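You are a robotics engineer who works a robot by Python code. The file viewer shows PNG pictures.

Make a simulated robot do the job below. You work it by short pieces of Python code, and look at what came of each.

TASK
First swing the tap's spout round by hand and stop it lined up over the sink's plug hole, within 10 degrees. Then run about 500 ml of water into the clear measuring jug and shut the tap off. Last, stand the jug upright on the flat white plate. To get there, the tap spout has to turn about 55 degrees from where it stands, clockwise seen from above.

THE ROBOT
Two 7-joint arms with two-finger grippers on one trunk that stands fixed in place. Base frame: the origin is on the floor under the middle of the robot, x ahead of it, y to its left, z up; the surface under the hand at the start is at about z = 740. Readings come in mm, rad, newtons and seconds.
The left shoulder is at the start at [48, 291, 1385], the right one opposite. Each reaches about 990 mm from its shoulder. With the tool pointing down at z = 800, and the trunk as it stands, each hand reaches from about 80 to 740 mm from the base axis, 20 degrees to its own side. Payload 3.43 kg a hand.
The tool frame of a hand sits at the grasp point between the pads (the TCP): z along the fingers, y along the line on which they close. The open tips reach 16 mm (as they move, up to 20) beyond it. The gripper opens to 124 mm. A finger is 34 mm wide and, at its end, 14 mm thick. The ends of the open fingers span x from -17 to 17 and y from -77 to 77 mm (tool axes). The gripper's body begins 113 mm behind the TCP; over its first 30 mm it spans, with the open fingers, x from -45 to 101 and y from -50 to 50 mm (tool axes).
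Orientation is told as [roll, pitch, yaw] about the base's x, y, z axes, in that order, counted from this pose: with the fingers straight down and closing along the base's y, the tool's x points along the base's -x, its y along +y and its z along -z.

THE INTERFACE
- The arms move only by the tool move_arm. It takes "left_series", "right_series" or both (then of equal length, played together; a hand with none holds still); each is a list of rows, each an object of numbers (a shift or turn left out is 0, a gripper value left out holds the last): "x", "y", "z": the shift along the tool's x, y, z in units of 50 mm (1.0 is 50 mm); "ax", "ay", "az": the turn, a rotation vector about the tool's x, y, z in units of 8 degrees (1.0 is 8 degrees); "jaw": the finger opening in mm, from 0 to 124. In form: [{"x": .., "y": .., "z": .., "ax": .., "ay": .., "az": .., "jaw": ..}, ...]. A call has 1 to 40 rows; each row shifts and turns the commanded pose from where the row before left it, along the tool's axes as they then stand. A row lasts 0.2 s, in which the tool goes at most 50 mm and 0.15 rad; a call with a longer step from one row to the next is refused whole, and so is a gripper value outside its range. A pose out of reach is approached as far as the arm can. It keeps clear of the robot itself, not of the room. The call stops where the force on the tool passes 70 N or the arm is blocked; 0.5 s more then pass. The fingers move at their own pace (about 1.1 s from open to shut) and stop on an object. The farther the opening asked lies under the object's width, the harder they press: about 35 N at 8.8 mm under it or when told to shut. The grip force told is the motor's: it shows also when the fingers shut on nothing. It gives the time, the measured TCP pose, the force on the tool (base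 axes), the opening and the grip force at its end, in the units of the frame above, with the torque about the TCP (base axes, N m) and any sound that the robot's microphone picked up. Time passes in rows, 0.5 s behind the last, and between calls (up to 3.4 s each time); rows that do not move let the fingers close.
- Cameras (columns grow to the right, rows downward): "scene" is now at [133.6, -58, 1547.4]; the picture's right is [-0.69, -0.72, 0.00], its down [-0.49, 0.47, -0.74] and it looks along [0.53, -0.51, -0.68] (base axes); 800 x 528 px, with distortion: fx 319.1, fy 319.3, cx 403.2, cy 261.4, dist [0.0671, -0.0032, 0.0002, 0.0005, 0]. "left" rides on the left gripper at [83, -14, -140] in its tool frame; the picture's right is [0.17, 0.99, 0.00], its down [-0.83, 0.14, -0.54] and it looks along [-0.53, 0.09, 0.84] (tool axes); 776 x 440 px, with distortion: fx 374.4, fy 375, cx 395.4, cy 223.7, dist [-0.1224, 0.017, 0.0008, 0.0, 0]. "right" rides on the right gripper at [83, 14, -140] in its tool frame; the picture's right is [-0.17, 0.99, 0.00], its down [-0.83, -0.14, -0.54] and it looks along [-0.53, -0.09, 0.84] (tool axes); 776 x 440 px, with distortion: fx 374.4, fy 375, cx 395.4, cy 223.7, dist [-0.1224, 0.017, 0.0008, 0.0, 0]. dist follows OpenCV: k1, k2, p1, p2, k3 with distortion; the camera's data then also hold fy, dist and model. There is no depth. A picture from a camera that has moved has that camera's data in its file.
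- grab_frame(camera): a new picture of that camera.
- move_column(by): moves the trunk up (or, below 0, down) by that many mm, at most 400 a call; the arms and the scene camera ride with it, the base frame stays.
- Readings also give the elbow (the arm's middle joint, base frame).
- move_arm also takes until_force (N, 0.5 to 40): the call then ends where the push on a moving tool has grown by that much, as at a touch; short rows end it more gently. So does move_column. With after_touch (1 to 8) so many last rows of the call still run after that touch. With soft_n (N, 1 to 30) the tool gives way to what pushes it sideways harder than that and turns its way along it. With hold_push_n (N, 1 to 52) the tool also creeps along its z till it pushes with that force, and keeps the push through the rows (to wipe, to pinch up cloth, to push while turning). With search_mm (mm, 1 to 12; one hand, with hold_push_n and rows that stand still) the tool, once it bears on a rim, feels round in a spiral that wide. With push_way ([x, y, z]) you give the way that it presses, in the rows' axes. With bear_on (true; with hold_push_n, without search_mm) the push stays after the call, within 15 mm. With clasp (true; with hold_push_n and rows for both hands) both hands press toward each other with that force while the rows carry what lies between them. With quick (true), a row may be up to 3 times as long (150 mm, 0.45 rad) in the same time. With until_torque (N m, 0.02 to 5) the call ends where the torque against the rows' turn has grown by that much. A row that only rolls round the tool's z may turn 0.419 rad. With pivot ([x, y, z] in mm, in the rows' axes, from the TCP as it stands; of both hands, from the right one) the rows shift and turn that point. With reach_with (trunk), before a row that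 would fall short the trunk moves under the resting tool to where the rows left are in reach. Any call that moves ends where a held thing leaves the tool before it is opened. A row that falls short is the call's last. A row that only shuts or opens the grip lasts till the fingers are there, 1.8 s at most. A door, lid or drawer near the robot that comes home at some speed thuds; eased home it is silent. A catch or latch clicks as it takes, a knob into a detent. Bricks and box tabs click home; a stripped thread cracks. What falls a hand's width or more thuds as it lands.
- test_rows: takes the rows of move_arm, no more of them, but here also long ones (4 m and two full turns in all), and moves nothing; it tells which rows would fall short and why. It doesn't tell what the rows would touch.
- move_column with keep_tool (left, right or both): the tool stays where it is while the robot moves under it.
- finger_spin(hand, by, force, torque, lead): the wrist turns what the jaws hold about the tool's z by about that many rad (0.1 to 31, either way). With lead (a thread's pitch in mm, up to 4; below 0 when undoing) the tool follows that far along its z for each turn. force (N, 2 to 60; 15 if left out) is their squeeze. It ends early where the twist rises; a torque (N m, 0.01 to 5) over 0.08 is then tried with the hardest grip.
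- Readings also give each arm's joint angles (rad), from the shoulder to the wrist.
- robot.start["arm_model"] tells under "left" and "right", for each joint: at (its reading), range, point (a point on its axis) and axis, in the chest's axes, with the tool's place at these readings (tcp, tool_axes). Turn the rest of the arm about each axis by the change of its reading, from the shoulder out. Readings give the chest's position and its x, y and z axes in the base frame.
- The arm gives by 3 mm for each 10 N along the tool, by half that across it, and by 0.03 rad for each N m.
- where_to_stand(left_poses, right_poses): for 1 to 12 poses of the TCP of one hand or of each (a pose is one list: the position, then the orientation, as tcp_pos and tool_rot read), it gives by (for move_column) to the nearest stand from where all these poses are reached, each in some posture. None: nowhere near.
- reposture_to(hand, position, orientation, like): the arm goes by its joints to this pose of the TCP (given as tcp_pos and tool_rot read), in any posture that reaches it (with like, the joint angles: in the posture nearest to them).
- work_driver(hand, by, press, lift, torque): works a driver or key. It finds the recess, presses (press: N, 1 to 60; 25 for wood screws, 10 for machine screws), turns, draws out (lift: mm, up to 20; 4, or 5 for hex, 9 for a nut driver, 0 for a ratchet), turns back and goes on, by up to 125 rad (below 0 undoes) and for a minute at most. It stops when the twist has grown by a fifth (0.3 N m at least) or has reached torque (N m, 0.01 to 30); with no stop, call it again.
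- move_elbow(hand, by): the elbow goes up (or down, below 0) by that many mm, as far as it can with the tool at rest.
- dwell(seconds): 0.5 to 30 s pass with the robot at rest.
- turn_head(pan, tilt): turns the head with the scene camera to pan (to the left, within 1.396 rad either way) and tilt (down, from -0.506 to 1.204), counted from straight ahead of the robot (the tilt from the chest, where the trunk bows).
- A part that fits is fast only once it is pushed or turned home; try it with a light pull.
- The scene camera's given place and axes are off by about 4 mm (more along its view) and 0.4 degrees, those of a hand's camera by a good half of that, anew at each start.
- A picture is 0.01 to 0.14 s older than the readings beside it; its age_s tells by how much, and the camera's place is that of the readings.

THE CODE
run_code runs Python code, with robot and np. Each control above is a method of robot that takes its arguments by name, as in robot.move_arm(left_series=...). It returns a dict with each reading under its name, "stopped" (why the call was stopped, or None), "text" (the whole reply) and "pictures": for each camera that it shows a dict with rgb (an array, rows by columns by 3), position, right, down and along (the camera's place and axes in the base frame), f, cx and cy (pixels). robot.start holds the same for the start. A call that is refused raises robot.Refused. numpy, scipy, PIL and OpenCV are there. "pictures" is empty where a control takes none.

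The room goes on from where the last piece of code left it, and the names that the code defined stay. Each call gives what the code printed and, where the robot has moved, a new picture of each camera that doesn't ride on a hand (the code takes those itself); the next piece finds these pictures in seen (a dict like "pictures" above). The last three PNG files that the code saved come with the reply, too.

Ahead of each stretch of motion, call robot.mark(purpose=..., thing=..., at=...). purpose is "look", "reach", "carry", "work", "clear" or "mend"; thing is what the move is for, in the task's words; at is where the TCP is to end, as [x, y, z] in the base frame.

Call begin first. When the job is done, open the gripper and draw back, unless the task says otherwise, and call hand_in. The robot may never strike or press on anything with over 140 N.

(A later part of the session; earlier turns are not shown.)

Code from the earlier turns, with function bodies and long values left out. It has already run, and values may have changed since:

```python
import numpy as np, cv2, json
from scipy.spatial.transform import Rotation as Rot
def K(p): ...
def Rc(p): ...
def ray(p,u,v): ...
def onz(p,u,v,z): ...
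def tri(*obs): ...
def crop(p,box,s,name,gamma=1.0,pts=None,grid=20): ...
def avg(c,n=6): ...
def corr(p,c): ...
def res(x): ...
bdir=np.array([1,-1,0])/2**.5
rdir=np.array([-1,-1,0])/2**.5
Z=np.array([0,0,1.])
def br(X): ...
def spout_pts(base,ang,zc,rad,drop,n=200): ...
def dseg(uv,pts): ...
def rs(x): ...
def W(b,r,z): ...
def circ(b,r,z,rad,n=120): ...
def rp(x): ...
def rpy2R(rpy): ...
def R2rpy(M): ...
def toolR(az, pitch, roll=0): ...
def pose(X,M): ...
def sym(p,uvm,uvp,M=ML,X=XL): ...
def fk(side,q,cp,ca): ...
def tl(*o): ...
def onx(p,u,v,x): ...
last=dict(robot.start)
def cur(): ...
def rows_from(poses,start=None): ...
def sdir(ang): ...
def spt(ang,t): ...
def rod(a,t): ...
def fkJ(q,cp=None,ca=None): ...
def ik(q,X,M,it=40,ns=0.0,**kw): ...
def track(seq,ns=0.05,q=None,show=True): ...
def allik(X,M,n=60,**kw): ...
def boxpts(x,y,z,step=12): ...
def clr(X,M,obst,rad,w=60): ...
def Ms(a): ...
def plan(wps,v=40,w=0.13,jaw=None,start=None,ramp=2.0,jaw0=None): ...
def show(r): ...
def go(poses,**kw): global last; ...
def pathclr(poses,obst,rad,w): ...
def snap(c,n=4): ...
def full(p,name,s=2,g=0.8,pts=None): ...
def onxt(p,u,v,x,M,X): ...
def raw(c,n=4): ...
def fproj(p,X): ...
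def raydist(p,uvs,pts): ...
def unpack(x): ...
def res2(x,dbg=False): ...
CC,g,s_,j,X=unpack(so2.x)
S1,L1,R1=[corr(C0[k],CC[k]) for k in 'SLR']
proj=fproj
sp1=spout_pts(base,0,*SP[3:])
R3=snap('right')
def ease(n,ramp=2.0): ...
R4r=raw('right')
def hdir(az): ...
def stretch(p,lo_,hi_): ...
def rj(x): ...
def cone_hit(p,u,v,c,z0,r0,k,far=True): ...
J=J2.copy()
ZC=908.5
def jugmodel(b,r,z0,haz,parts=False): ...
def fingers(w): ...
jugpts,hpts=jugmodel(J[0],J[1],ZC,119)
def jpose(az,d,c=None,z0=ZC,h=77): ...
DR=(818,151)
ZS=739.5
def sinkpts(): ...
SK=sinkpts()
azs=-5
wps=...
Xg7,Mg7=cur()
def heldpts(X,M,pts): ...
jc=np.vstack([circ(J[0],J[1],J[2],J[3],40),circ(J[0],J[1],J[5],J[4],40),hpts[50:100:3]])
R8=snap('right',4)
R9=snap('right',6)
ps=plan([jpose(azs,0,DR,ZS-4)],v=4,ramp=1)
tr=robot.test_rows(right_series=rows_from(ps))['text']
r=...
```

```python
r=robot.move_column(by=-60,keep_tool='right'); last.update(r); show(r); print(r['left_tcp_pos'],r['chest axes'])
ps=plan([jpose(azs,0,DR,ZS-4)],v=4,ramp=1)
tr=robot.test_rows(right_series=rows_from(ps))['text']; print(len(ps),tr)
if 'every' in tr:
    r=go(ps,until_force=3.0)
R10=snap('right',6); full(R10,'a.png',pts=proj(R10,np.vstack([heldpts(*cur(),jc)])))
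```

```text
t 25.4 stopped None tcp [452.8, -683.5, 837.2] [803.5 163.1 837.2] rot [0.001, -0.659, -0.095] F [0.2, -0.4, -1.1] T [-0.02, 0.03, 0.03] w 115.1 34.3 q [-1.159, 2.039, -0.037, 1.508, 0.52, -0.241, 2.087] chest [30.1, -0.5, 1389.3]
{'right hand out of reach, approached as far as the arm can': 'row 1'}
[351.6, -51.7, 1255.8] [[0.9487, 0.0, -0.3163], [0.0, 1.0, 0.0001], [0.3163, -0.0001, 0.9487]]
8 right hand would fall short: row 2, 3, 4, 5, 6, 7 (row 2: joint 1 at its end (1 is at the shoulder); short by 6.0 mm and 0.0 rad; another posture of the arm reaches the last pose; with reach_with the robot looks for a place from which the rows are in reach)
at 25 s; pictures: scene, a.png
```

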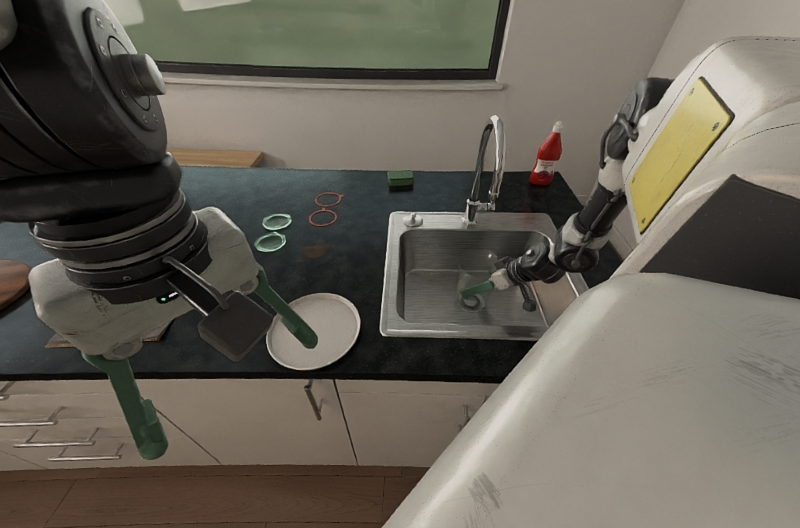

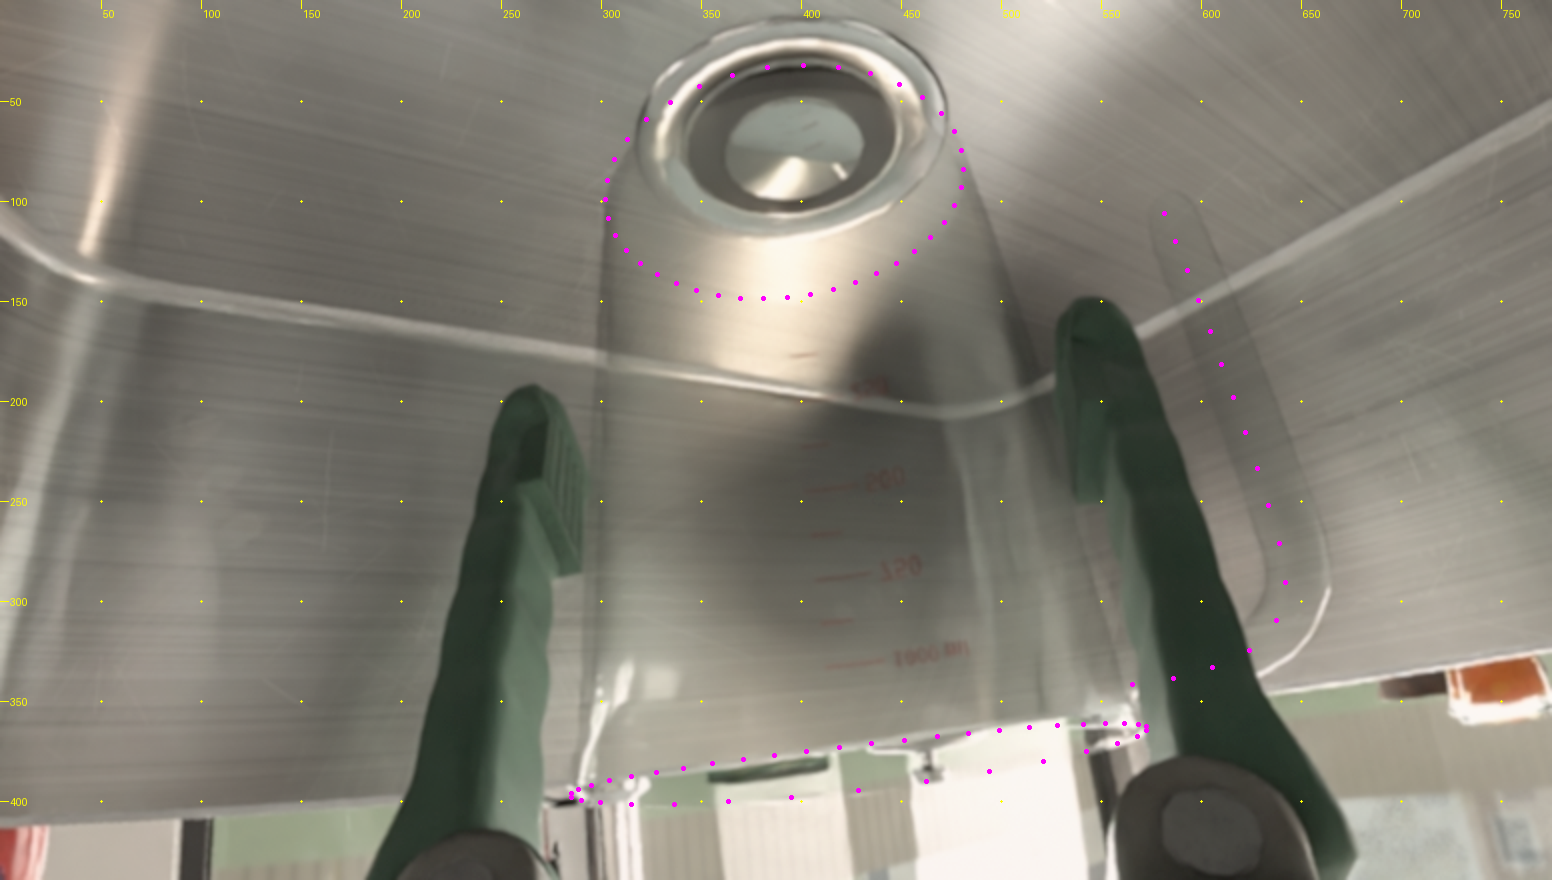

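```python
print(r['text'])
for az in [-15,-25,-35,-45,10]:
    for c in [(818,151),(826,151),(834,151),(830,140)]:
        ps=plan([jpose(az,0,c,ZS+6),jpose(az,0,c,ZS-4)],v=10,ramp=1)
        tr=robot.test_rows(right_series=rows_from(ps))['text']
        q,e,_=ik(last['right_joint angles'],*ps[-1][:2],it=200)
        print(az,c,len(ps),clr(*ps[-1][:2],SK,0,124),tr[:130])
print(robot.where_to_stand(right_poses=[pose(*jpose(azs,0,DR,ZS-4))])['text'])
```

```text
clock: 25.4
left_tcp_pos: [351.6, -51.7, 1255.8]
left_tool_rot: [0.001, 0.0, 0.001]
left_ft_force: [-0.3, -0.3, 0.1]
left_ft_torque: [0.01, 0.0, -0.01]
left_width: 124.0
left_finger_force: 0.1
left_joint angles: [2.555, -0.058, -1.627, 1.862, -1.26, 0.6, -2.716]
left_elbow: [351.2, 237.7, 1618.9]
right_tcp_pos: [452.8, -683.5, 837.2]
right_tool_rot: [0.001, -0.659, -0.095]
right_ft_force: [0.2, -0.4, -1.1]
right_ft_torque: [-0.02, 0.03, 0.03]
right_width: 115.1
right_finger_force: 34.3
right_joint angles: [-1.159, 2.039, -0.037, 1.508, 0.52, -0.241, 2.087]
right_elbow: [221.4, -636.2, 1369.4]
right hand out of reach, approached as far as the arm can: row 1
trunk travel left (down, up): [-531.0, 59.0]
chest position: [30.1, -0.5, 1389.3]
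chest axes: [[0.9487, 0.0, -0.3163], [0.0, 1.0, 0.0001], [0.3163, -0.0001, 0.9487]]
head pan, tilt: [-0.761, 0.745]
-15 (818, 151) 4 (15, 104) right hand would fall short: row 2, 3, 4 (row 2: joint 1 at its end (1 is at the shoulder); short by 10.0 mm and 0.087 rad; anothe
-15 (826, 151) 4 (22, 96) right hand would fall short: row 1, 2, 3, 4 (row 1: joint 1 at its end (1 is at the shoulder); short by 4.0 mm and 0.035 rad; anot
-15 (834, 151) 5 (30, 89) right hand would fall short: row 2, 3, 4, 5 (row 2: joint 1 at its end (1 is at the shoulder); short by 8.0 mm and 0.052 rad; anot
-15 (830, 140) 5 (26, 92) right hand would fall short: row 2, 3, 4, 5 (row 2: joint 1 at its end (1 is at the shoulder); short by 9.0 mm and 0.052 rad; anot
-25 (818, 151) 5 (4, 112) right hand would fall short: row 3, 4, 5 (row 3: joint 1 at its end (1 is at the shoulder); short by 8.0 mm and 0.122 rad; another
-25 (826, 151) 5 (10, 108) right hand would fall short: row 3, 4, 5 (row 3: joint 1 at its end (1 is at the shoulder); short by 8.0 mm and 0.122 rad; another
-25 (834, 151) 5 (18, 100) right hand would fall short: row 2, 3, 4, 5 (row 2: joint 1 at its end (1 is at the shoulder); short by 4.0 mm and 0.052 rad; anot
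-25 (830, 140) 5 (14, 104) right hand would fall short: row 2, 3, 4, 5 (row 2: joint 1 at its end (1 is at the shoulder); short by 5.0 mm and 0.052 rad; anot
-35 (818, 151) 6 (3, 115) right hand would fall short: row 4, 5, 6 (row 4: joint 1 at its end (1 is at the shoulder); short by 4.0 mm and 0.07 rad; another 
-35 (826, 151) 6 (4, 121) right hand would fall short: row 4, 5, 6 (row 4: joint 1 at its end (1 is at the shoulder); short by 4.0 mm and 0.07 rad; another 
-35 (834, 151) 6 (12, 113) right hand would fall short: row 4, 5, 6 (row 4: joint 1 at its end (1 is at the shoulder); short by 5.0 mm and 0.105 rad; another
-35 (830, 140) 6 (8, 117) right hand would fall short: row 4, 5, 6 (row 4: joint 1 at its end (1 is at the shoulder); short by 6.0 mm and 0.105 rad; another
-45 (818, 151) 8 (5, 122) right hand would fall short: row 6, 7, 8 (row 6: joint 1, 7 at its end (1 is at the shoulder); short by 4.0 mm and 0.052 rad; anot
-45 (826, 151) 8 (5, 130) right hand would fall short: row 6, 7, 8 (row 6: joint 1, 7 at its end (1 is at the shoulder); short by 4.0 mm and 0.052 rad; anot
-45 (834, 151) 8 (12, 126) right hand would fall short: row 6, 7, 8 (row 6: joint 1 at its end (1 is at the shoulder); short by 5.0 mm and 0.105 rad; another
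-45 (830, 140) 8 (9, 130) right hand would fall short: row 6, 7, 8 (row 6: joint 1 at its end (1 is at the shoulder); short by 6.0 mm and 0.122 rad; another
10 (818, 151) 5 (53, 81) right hand would fall short: row 2, 3, 4, 5 (row 2: joint 1 at its end (1 is at the shoulder); short by 6.0 mm and 0.087 rad; anot
10 (826, 151) 5 (53, 73) right hand would fall short: row 1, 2, 3, 4, 5 (row 1: joint 1 at its end (1 is at the shoulder); short by 3.0 mm and 0.035 rad; a
10 (834, 151) 5 (53, 65) right hand would fall short: row 2, 3, 4, 5 (row 2: joint 1 at its end (1 is at the shoulder); short by 8.0 mm and 0.07 rad; anoth
10 (830, 140) 5 (64, 69) right hand would fall short: row 1, 2, 3, 4, 5 (row 1: joint 1 at its end (1 is at the shoulder); short by 3.0 mm and 0.035 rad; a
by: 0.0
at 25 s; pictures: scene
```

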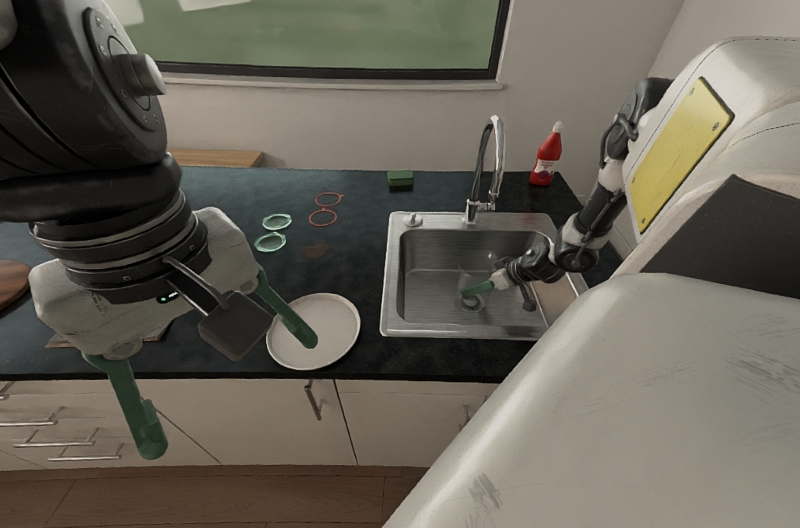

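```python
import time
t0=time.time()
for el in [0,-45]:
    d=np.array([np.cos(np.radians(el)),0,np.sin(np.radians(el))]); o=[]
    for L_ in list(range(950,1200,15)):
        X=np.array([48,-291,1335.])+d*L_
        o.append((L_,robot.where_to_stand(right_poses=[pose(X,toolR(0,-el+1,90))])['text'][4:]))
    print(el,o,time.time()-t0)
```

```text
0 [(950, '-100.0'), (965, '-100.0'), (980, '-100.0'), (995, 'None'), (1010, 'None'), (1025, 'None'), (1040, 'None'), (1055, 'None'), (1070, 'None'), (1085, 'None'), (1100, 'None'), (1115, 'None'), (1130, 'None'), (1145, 'None'), (1160, 'None'), (1175, 'None'), (1190, 'None')] 0.7134759426116943
-45 [(950, '-200.0'), (965, '-200.0'), (980, '-200.0'), (995, '-300.0'), (1010, '-300.0'), (1025, '-300.0'), (1040, '-300.0'), (1055, '-300.0'), (1070, '-400.0'), (1085, '-400.0'), (1100, '-400.0'), (1115, '-400.0'), (1130, '-400.0'), (1145, '-500.0'), (1160, '-500.0'), (1175, '-500.0'), (1190, '-500.0')] 1.422661304473877
at 25 s; pictures: scene
```

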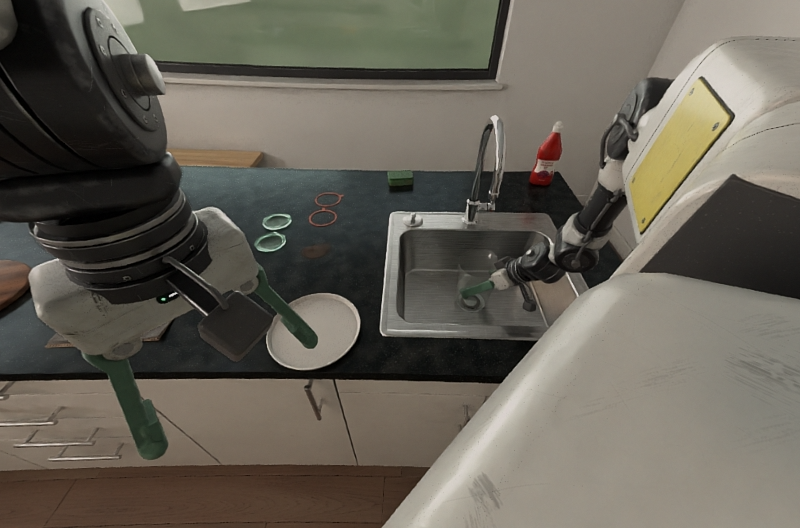

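```python
r=robot.move_column(by=-25,until_force=3.0); last.update(r); show(r); print(r['left_tcp_pos'],r['chest axes'])
R10=snap('right',6); full(R10,'a.png',pts=proj(R10,np.vstack([heldpts(*cur(),jc)])))
```

```text
t 27.4 stopped the force on the tool changed by as much as was asked; the commanded pose is now the measured one tcp [452.0, -683.8, 816.7] [803.1 163.9 816.7] rot [0.001, -0.659, -0.093] F [0.5, -0.4, -1.3] T [-0.01, 0.02, -0.01] w 115.1 33.8 q [-1.161, 1.822, 0.278, 1.548, 0.312, -0.178, 1.861] chest [39.1, -0.6, 1368.4]
[351.1, -51.7, 1234.2] [[0.9319, 0.0001, -0.3627], [0.0, 1.0, 0.0002], [0.3627, -0.0002, 0.9319]]
at 27 s; pictures: scene, a.png
```

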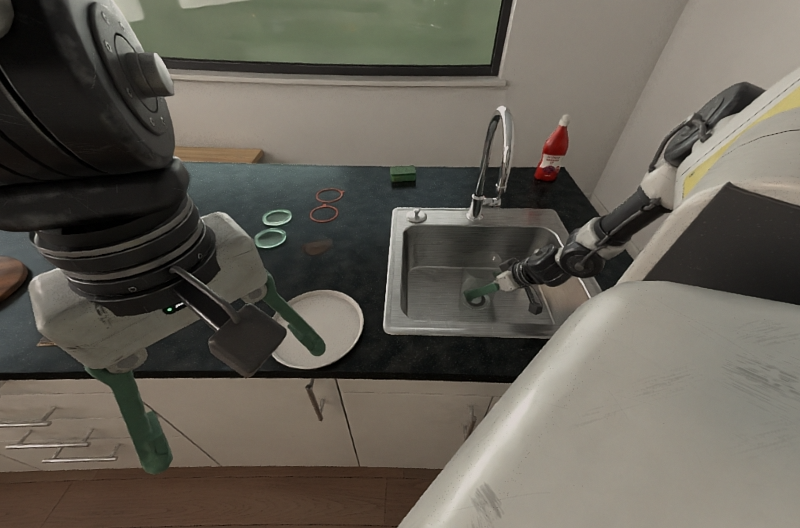

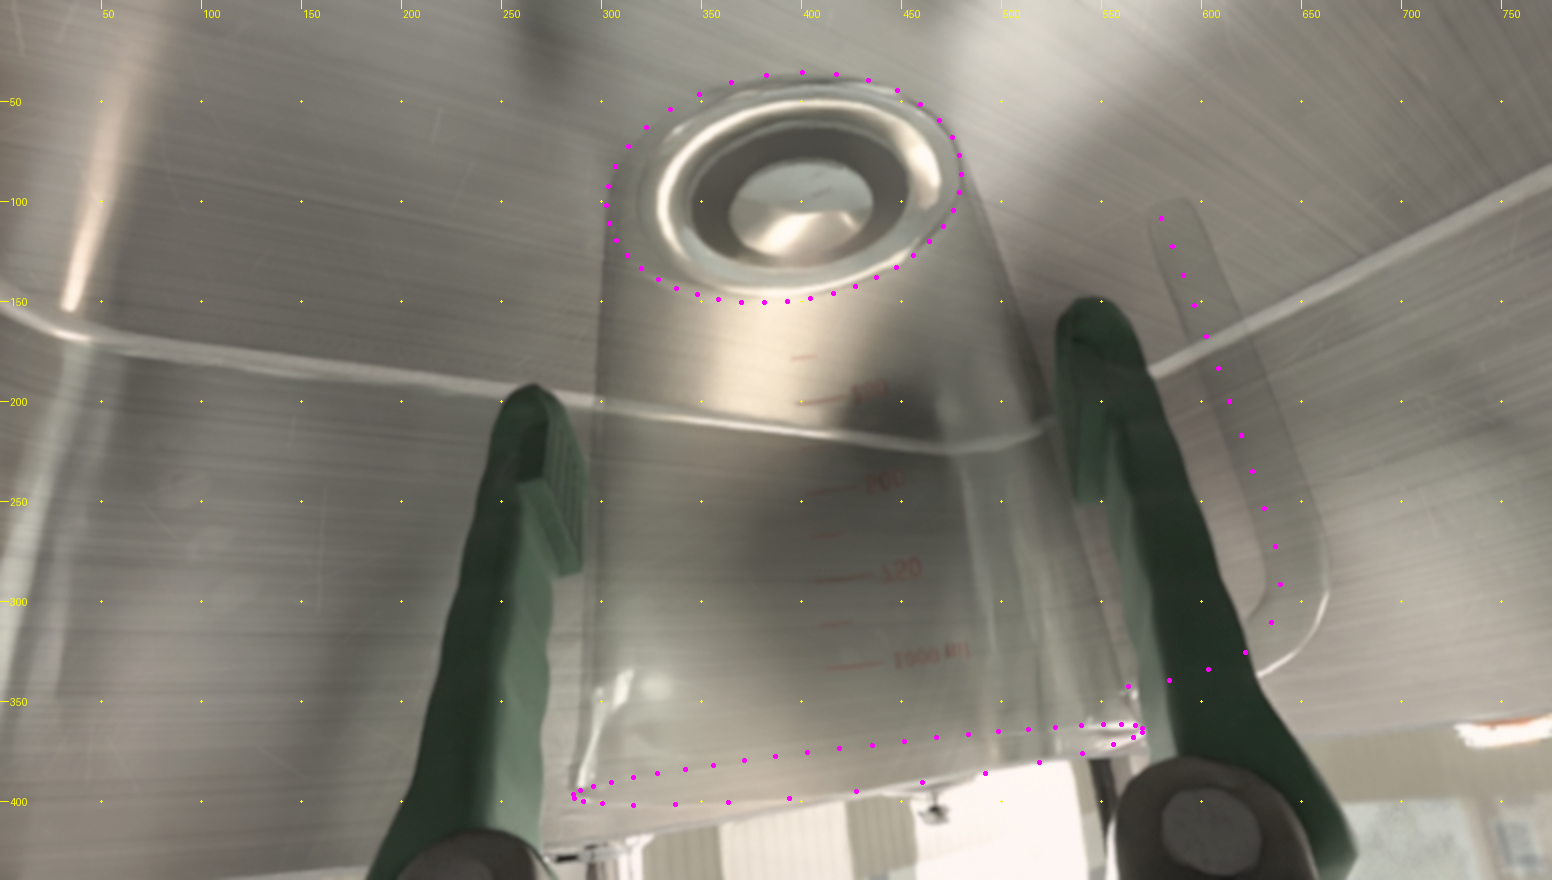

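```python
Xs_,Ms_=cur(); JS=br(heldpts(Xs_,Ms_,W(J[0],J[1],J[5])[None])[0]); print('jug',JS)
X6,M6=cur(); camT=(M6.T@(R10['position']-X6),Rc(R10)@M6)
def camat(X,M):
    p=dict(R10); p['position']=X+M@camT[0]; p['right'],p['down'],p['along']=camT[1]@M.T; return p
LT=W(1022.5,217.3,1066); LP=W(1020.5,210.5,966); ld=(LT-LP)/np.linalg.norm(LT-LP)
def lpose(az,pit,roll,d=0,s=16):
    M=toolR(az,pit,roll); return (LT-s*ld-(6+d)*M[:,2],M)
tapobs=np.vstack([sp1])
ret=(Xs_-110*Ms_[:,2],Ms_)
for az in [-10,0,10]:
  for pit in [40,50]:
    for roll in [0,20]:
        X,M=lpose(az,pit,roll); c=camat(X,M)
        seq=[ret,(W(800,290,1030),toolR(az,pit,115)),lpose(az,pit,roll,70),(X,M),(X+30*rdir,M),(X,M),(X-30*bdir,M)]
        print(az,pit,roll,'clr',clr(X,M,tapobs,11,40),'oop',round(np.degrees(np.arcsin(ld@M[:,1]))),'jug px',proj(c,W(JS[0],JS[1],807))[0].round(),robot.test_rows(right_series=rows_from(seq))['text'][:100])
```

```text
jug [818.4 153.2 738.6]
-10 40 0 clr (72, 15) oop 4 jug px [288. 426.] every row is in reach
-10 40 20 clr (84, 19) oop -11 jug px [390. 439.] every row is in reach
-10 50 0 clr (54, 15) oop 4 jug px [293. 381.] every row is in reach
-10 50 20 clr (68, 19) oop -9 jug px [385. 395.] every row is in reach
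0 40 0 clr (77, 16) oop 4 jug px [269. 397.] every row is in reach
0 40 20 clr (92, 17) oop -11 jug px [366. 415.] every row is in reach
0 50 0 clr (56, 16) oop 4 jug px [273. 355.] every row is in reach
0 50 20 clr (76, 16) oop -9 jug px [360. 375.] every row is in reach
10 40 0 clr (81, 20) oop 3 jug px [256. 365.] right hand would fall short: row 5 (row 5: joint 1 at its end (1 is at the shoulder); short by 7.0 m
10 40 20 clr (99, 17) oop -12 jug px [347. 388.] right hand would fall short: row 5 (row 5: joint 1 at its end (1 is at the shoulder); short by 11.0 
10 50 0 clr (57, 20) oop 3 jug px [258. 326.] every row is in reach
10 50 20 clr (83, 16) oop -9 jug px [339. 351.] every row is in reach
at 27 s; pictures: scene
```

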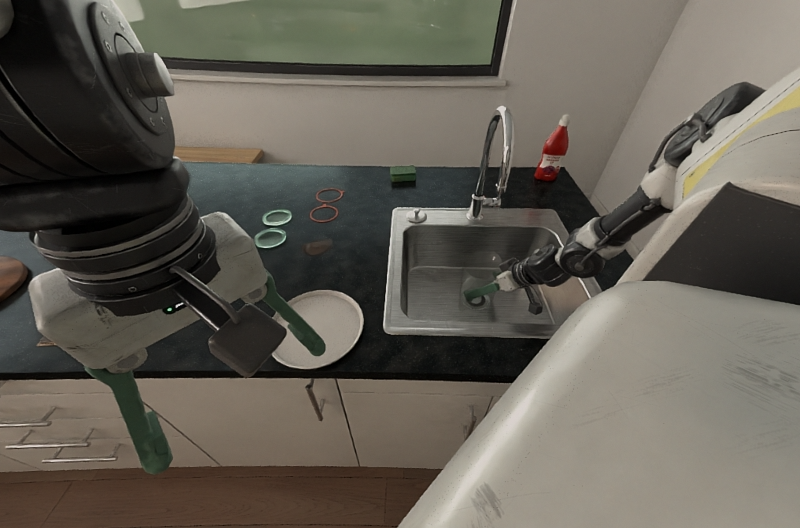

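```python
LA=(0,52,30)
jugpts,hpts=jugmodel(JS[0],JS[1],739,119-23.3)
ret=(Xs_-85*Ms_[:,2],Ms_)
p1=[(Xs_,Ms_,124)]+plan([ret],v=25,jaw=124)
wl=[(W(765,245,960),toolR(-3,52,155)),(W(840,300,1060),toolR(0,52,95)),lpose(*LA,65)]
p2=plan(wl,v=45,w=.145,jaw=40,start=ret)
print(len(p1),len(p2),pathclr(p1,jugpts,0,124),pathclr(p1,hpts,6,124),pathclr(p1,SK,0,124),'|',pathclr(p2,jugpts,0,60),pathclr(p2,jugpts,0,124),pathclr(p2,SK,0,124),pathclr(p2,sp1,11,40))
print([clr(p[0],p[1],jugpts,0,40)[1] for p in p2[:6]])
tr=robot.test_rows(right_series=rows_from(p1+p2+[lpose(*LA)]))['text']; print(tr)
if 'every' in tr and min(pathclr(p1+p2,SK,0,124))>15:
    robot.mark(purpose='clear',thing="clear measuring jug",at=[float(v) for v in ret[0]])
    r=go(p1); R11=snap('right',6)
    jcs=np.vstack([circ(JS[0],JS[1],739+146.5,J[3],40),circ(JS[0],JS[1],739,J[4],40)])
    full(R11,'b.png',pts=proj(R11,jcs))
    robot.mark(purpose='reach',thing="tap's lever",at=[float(v) for v in lpose(*LA)[0]])
    p2=plan(wl,v=45,w=.145,jaw=40); p2=[(a,b,124 if i<3 else 40) for i,(a,b,c) in enumerate(p2)]
    r=go(p2); R12=snap('right',6)
    full(R12,'a.png',pts=proj(R12,np.vstack([jcs,LT,LP,sp1[::8]])))
```

```text
7 21 [19  2] [50  8] [20 88] | [109   1] [109  20] [25 89] [93 48]
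[1, 12, 35, 56, 74, 90]
every row is in reach
t 29.9 stopped None tcp [399.6, -680.9, 883.8] [764.  198.9 883.8] rot [0.001, -0.659, -0.093] F [0.5, 0.3, -0.6] T [0.0, -0.01, 0.01] w 124.0 0.0 q [-0.808, 1.251, 0.557, 1.803, -0.293, -0.194, 1.403] chest [39.7, -0.1, 1370.4]
{"right joints allow a turn about the tool's z of": [2.269, -4.363]}
t 34.5 stopped None tcp [527.0, -873.4, 1104.9] [ 990.2  244.9 1104.9] rot [-0.376, 0.563, 2.512] F [0.6, -1.1, -0.4] T [-0.02, -0.02, 0.01] w 40.6 0.1 q [-0.892, 1.667, 1.206, 0.915, -0.942, 0.387, -1.477] chest [39.8, 0.2, 1367.3]
{"right joints allow a turn about the tool's z of": [4.538, -1.571]}
at 34 s; pictures: scene, b.png, a.png
```

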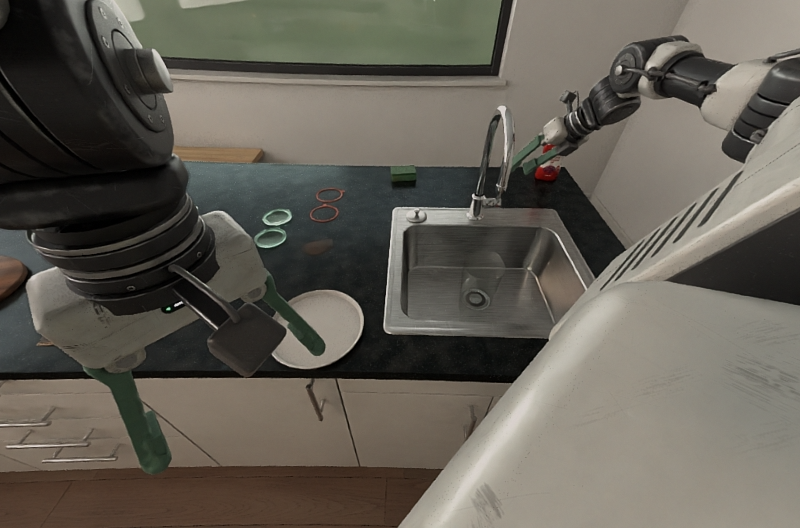

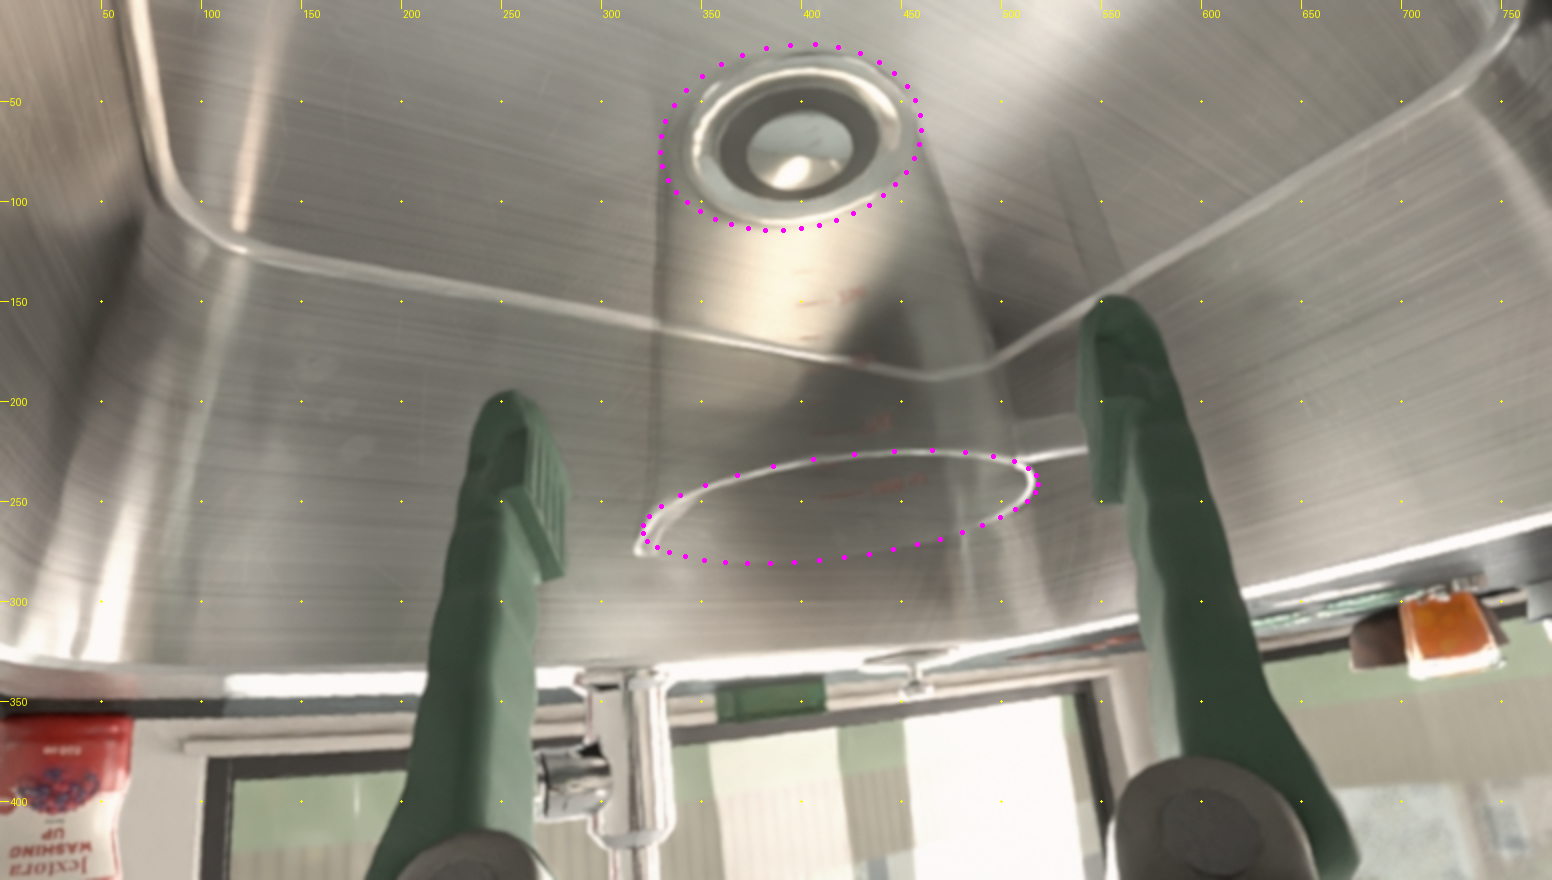

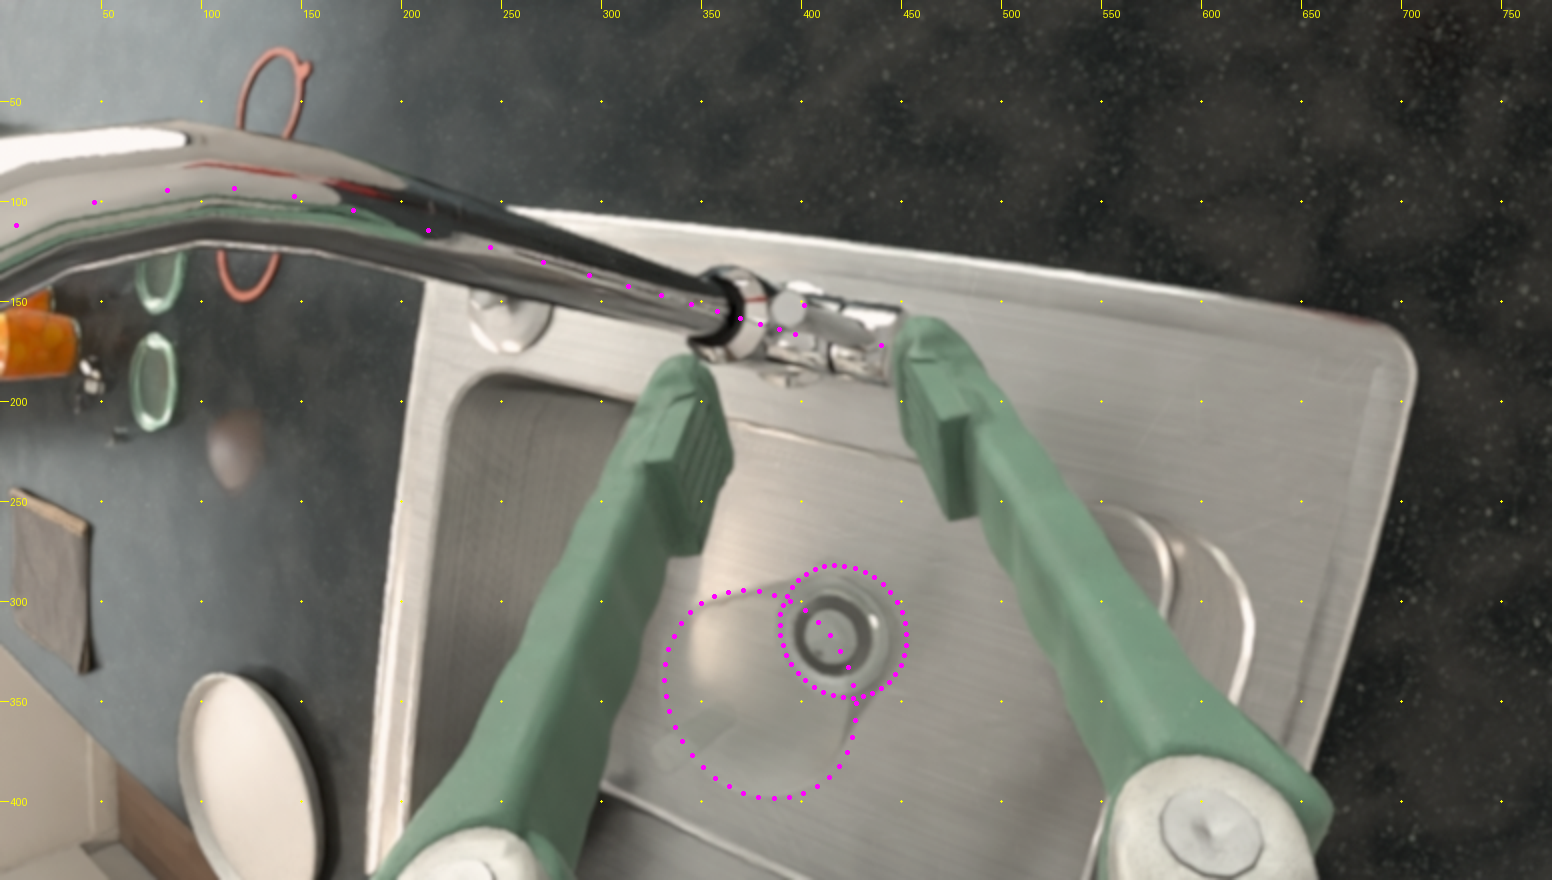

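```python
R12=snap('right',10); R4=corr(R4r,CC['R'])
crop(R12,(320,115,480,215),9,'a.png',0.9)
S12=snap('scene',10); L12=snap('left',10)
crop(stretch(S12,30,180),(440,235,530,325),10,'b.png',1,pts=proj(S12,jcs[::3]))
crop(stretch(L12,40,220),(0,20,140,180),6,'c.png',1,pts=proj(L12,jcs[::3]))
for o in [[(R12,394,153),(R4,350.8,163.8),(R1,191.2,278),(R3,359.5,121.5)],[(R12,394,153),(R4,350.8,163.8)],[(R12,394,153),(S1,499,177.5)]]:
    X,e=tri(*o); print(br(X),e)
print(R12['position'],camat(*cur())['position'],proj(camat(*cur()),LT),proj(R12,LT))
```

```text
[1021.8  216.2 1067.5] [2.7, 1.6, 1.0, 2.3]
[1020.5  214.7 1067.8] [1.3, 1.3]
[1020.5  215.5 1069.2] [1.4, 1.4]
[ 496.498 -924.96  1260.652] [ 496.144 -926.694 1260.538] [[399.685 153.093]] [[401.746 152.215]]
at 34 s; pictures: a.png, b.png, c.png
```

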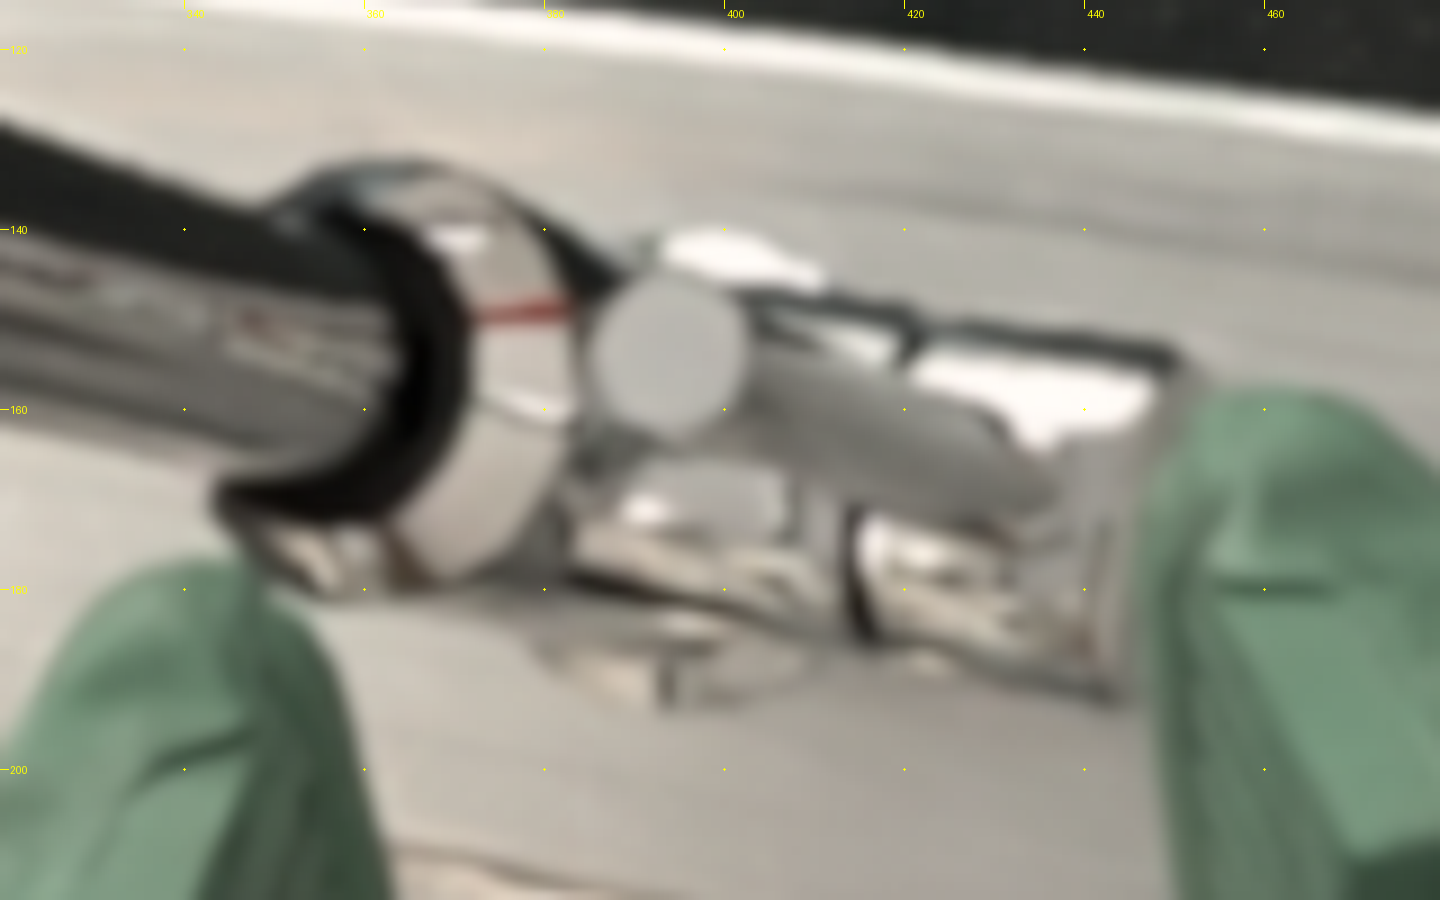

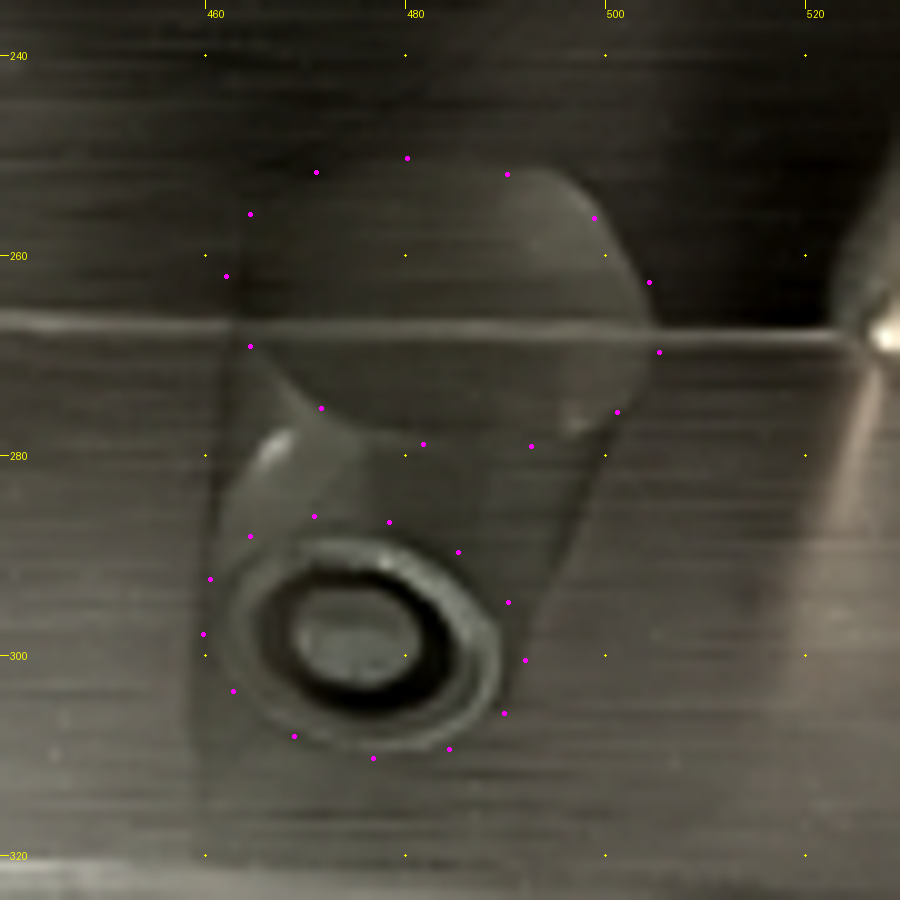

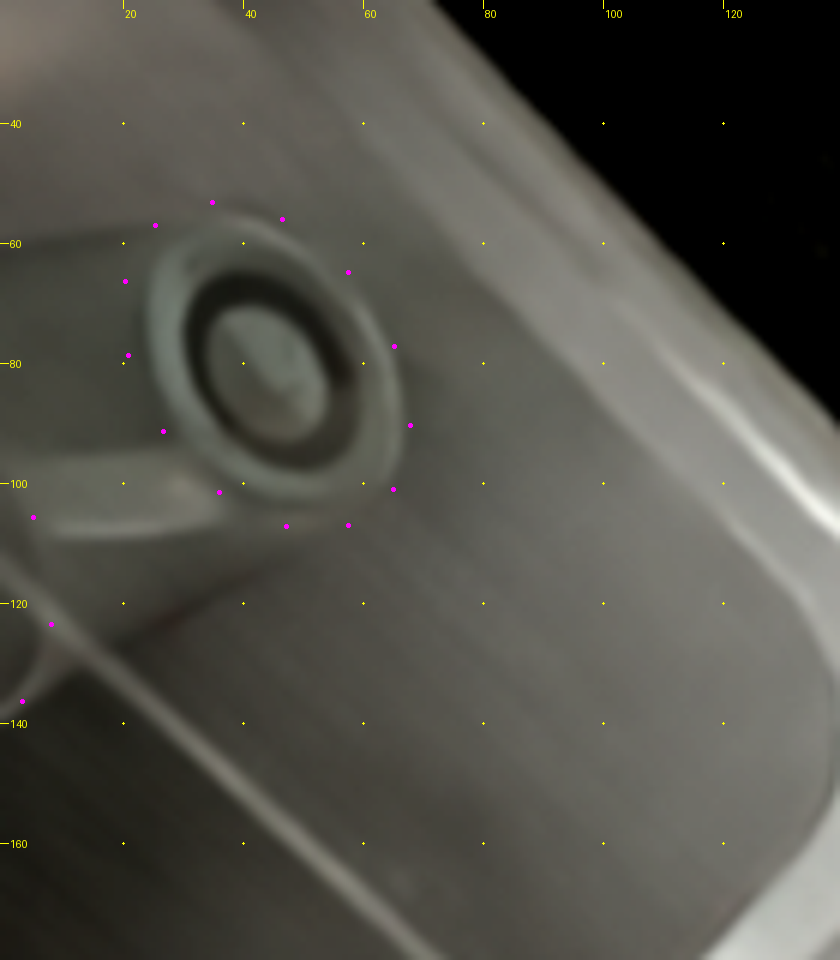

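```python
g_=robot.grab_frame(camera='scene'); print({k:v for k,v in g_.items() if k!='pictures'}, list(g_['pictures']['scene']), list(r['pictures']))
LT=W(1021,214.8,1067.5); LP=W(1020.5,209,966); ld=(LT-LP)/np.linalg.norm(LT-LP)
def lpose(az,pit,roll,d=0,s=16):
    M=toolR(az,pit,roll); return (LT-s*ld-(9+d)*M[:,2],M)
ps=plan([lpose(*LA,30),lpose(*LA)],v=22); print(pathclr(ps,sp1,11,40),pathclr(ps,np.array([LP+ld*s for s in range(102)]),5,40))
r=go(ps+[(ps[-1][0],ps[-1][1],3)])
R13=snap('right',4); S13=snap('scene',4); L13=snap('left',4)
full(R13,'a.png',pts=proj(R13,np.vstack([jcs[::2],LT,LP])))
crop(S13,(440,100,600,330),5,'b.png',0.8)
```

```text
{'stopped': None, 'text': 'taken', 'taken': ''} ['position', 'right', 'down', 'along', 'f', 'cx', 'cy', 'fy', 'dist', 'model', 'age_s', 'rgb'] []
[69 17] [90 10]
t 36.7 stopped None tcp [562.2, -872.1, 1059.3] [1014.2  219.1 1059.3] rot [-0.369, 0.562, 2.505] F [0.0, 1.8, 0.2] T [-0.15, 0.06, 0.05] w 12.4 30.5 q [-0.887, 1.791, 0.833, 0.855, -0.581, 0.543, -1.208] chest [39.0, 0.6, 1368.9]
{"right joints allow a turn about the tool's z of": [4.363, -3.665]}
at 37 s; pictures: scene, a.png, b.png
```

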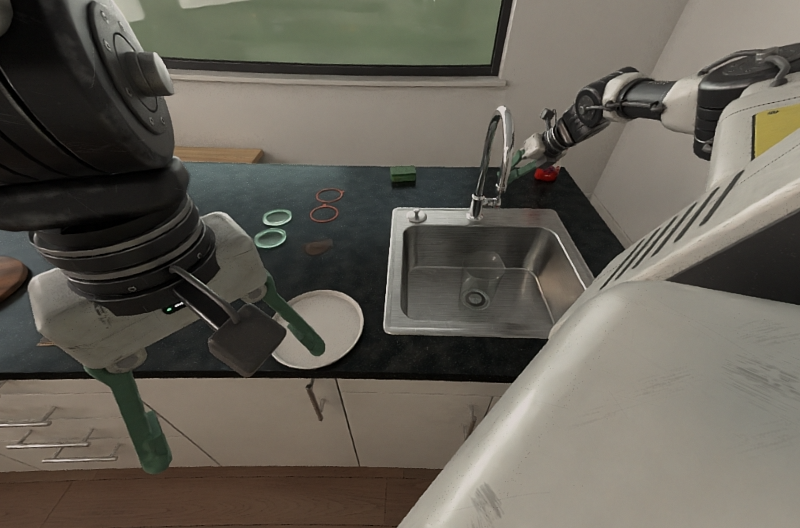

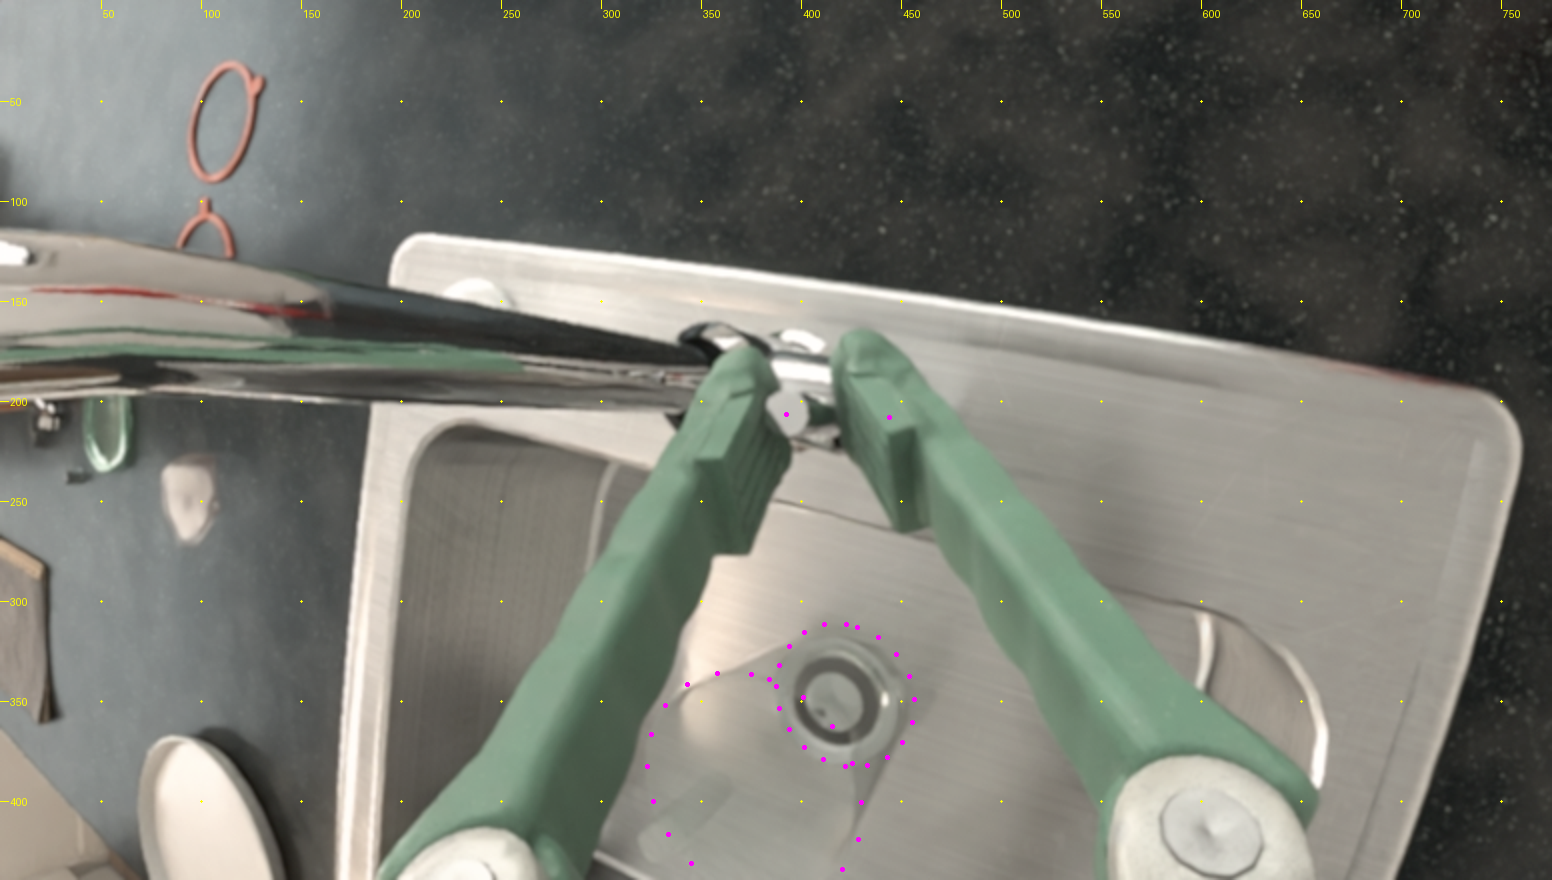

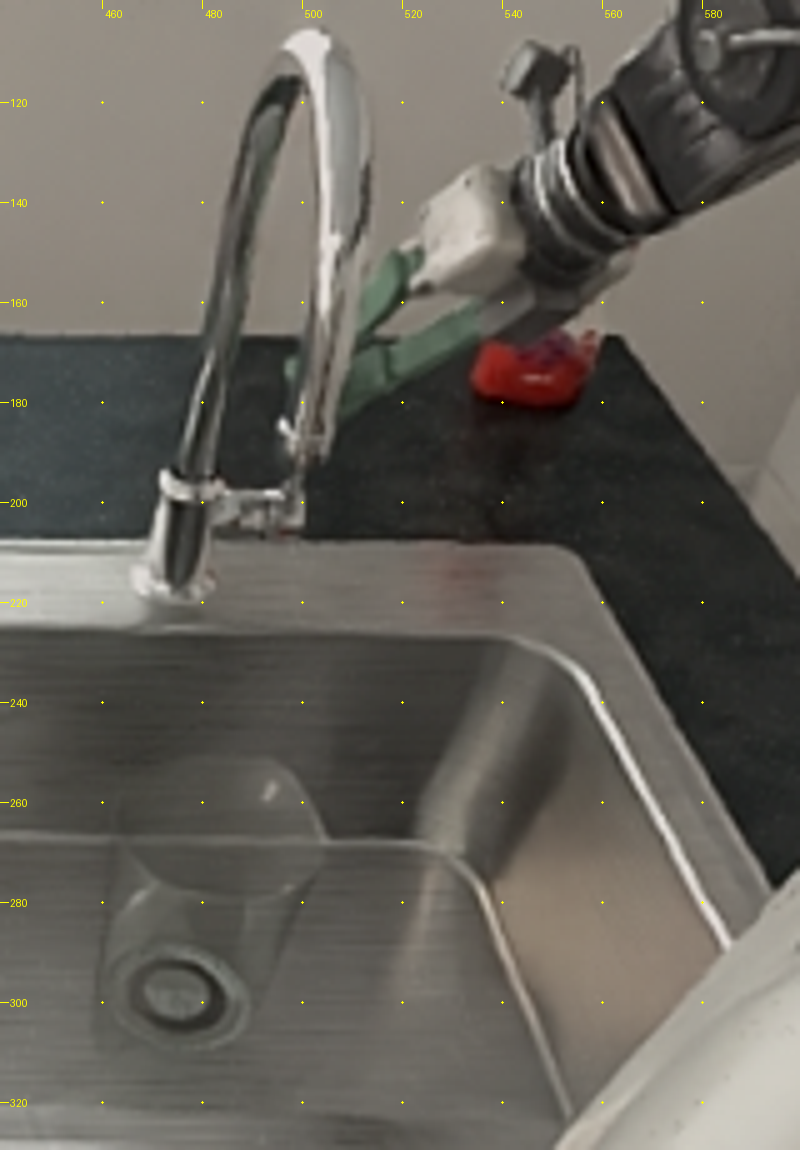

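```python
Sb=snap('scene',12); Lb=snap('left',12); Rb=snap('right',12)
Xl0,Ml0=cur(); gp=Xl0+9*Ml0[:,2]
def lev(deg,ax=None):
    ax=np.cross(Z,rdir) if ax is None else ax
    return (Xl0+(Rot.from_rotvec(ax*np.radians(deg)).apply(gp-LP)-(gp-LP)),Ml0,None)
print(br(lev(6)[0]-Xl0))
HV=np.array([[3,0],[20.3,125],[36.5,250],[52.3,375],[67.1,500],[81.4,625],[95,750],[108.5,875],[121.5,1000]])
def lvl(ml,n=40):
    h=np.interp(ml,HV[:,1],HV[:,0]); return circ(JS[0],JS[1],739+h,48.3+h/146.5*10.4,n)
LOG=[]
def grab(cs=('right','scene')):
    o={c:corr(robot.grab_frame(camera=c)['pictures'][c],CC[c[0].upper()]) for c in cs}; o['t']=last['clock']; LOG.append(o); return o
robot.mark(purpose='work',thing="tap's lever",at=[float(v) for v in lev(6)[0]])
r=go([lev(a) for a in (2,4,6)],until_force=12)
o=grab()
full(o['right'],'a.png'); crop(o['scene'],(440,160,560,330),6,'b.png',0.8); print(r['text'][-300:])
```

```text
[ 0.   9.  -1.1]
t 38.0 stopped stopped in row 3 (right hand): the force on the tool changed by as much as was asked; the commanded pose now lies on the row's line, as far along as the tool got tcp [562.3, -872.2, 1059.3] [1014.3  219.1 1059.3] rot [-0.364, 0.56, 2.516] F [0.0, 4.4, 0.8] T [-0.11, 0.08, 0.0] w 12.4 30.7 q [-0.888, 1.799, 0.822, 0.841, -0.578, 0.559, -1.21] chest [38.7, 1.5, 1369.4]
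{"right joints allow a turn about the tool's z of": [4.363, -3.665], 'stopped in row 3 (right hand)': "the force on the tool changed by as much as was asked; the commanded pose now lies on the row's line, as far along as the tool got"}
 [38.7, 1.5, 1369.4]
chest axes: [[0.932, -0.0003, -0.3625], [0.0, 1.0, -0.0006], [0.3625, 0.0006, 0.932]]
head pan, tilt: [-0.761, 0.745]
stopped in row 3 (right hand): the force on the tool changed by as much as was asked; the commanded pose now lies on the row's line, as far along as the tool got
at 38 s; pictures: scene, a.png, b.png
```

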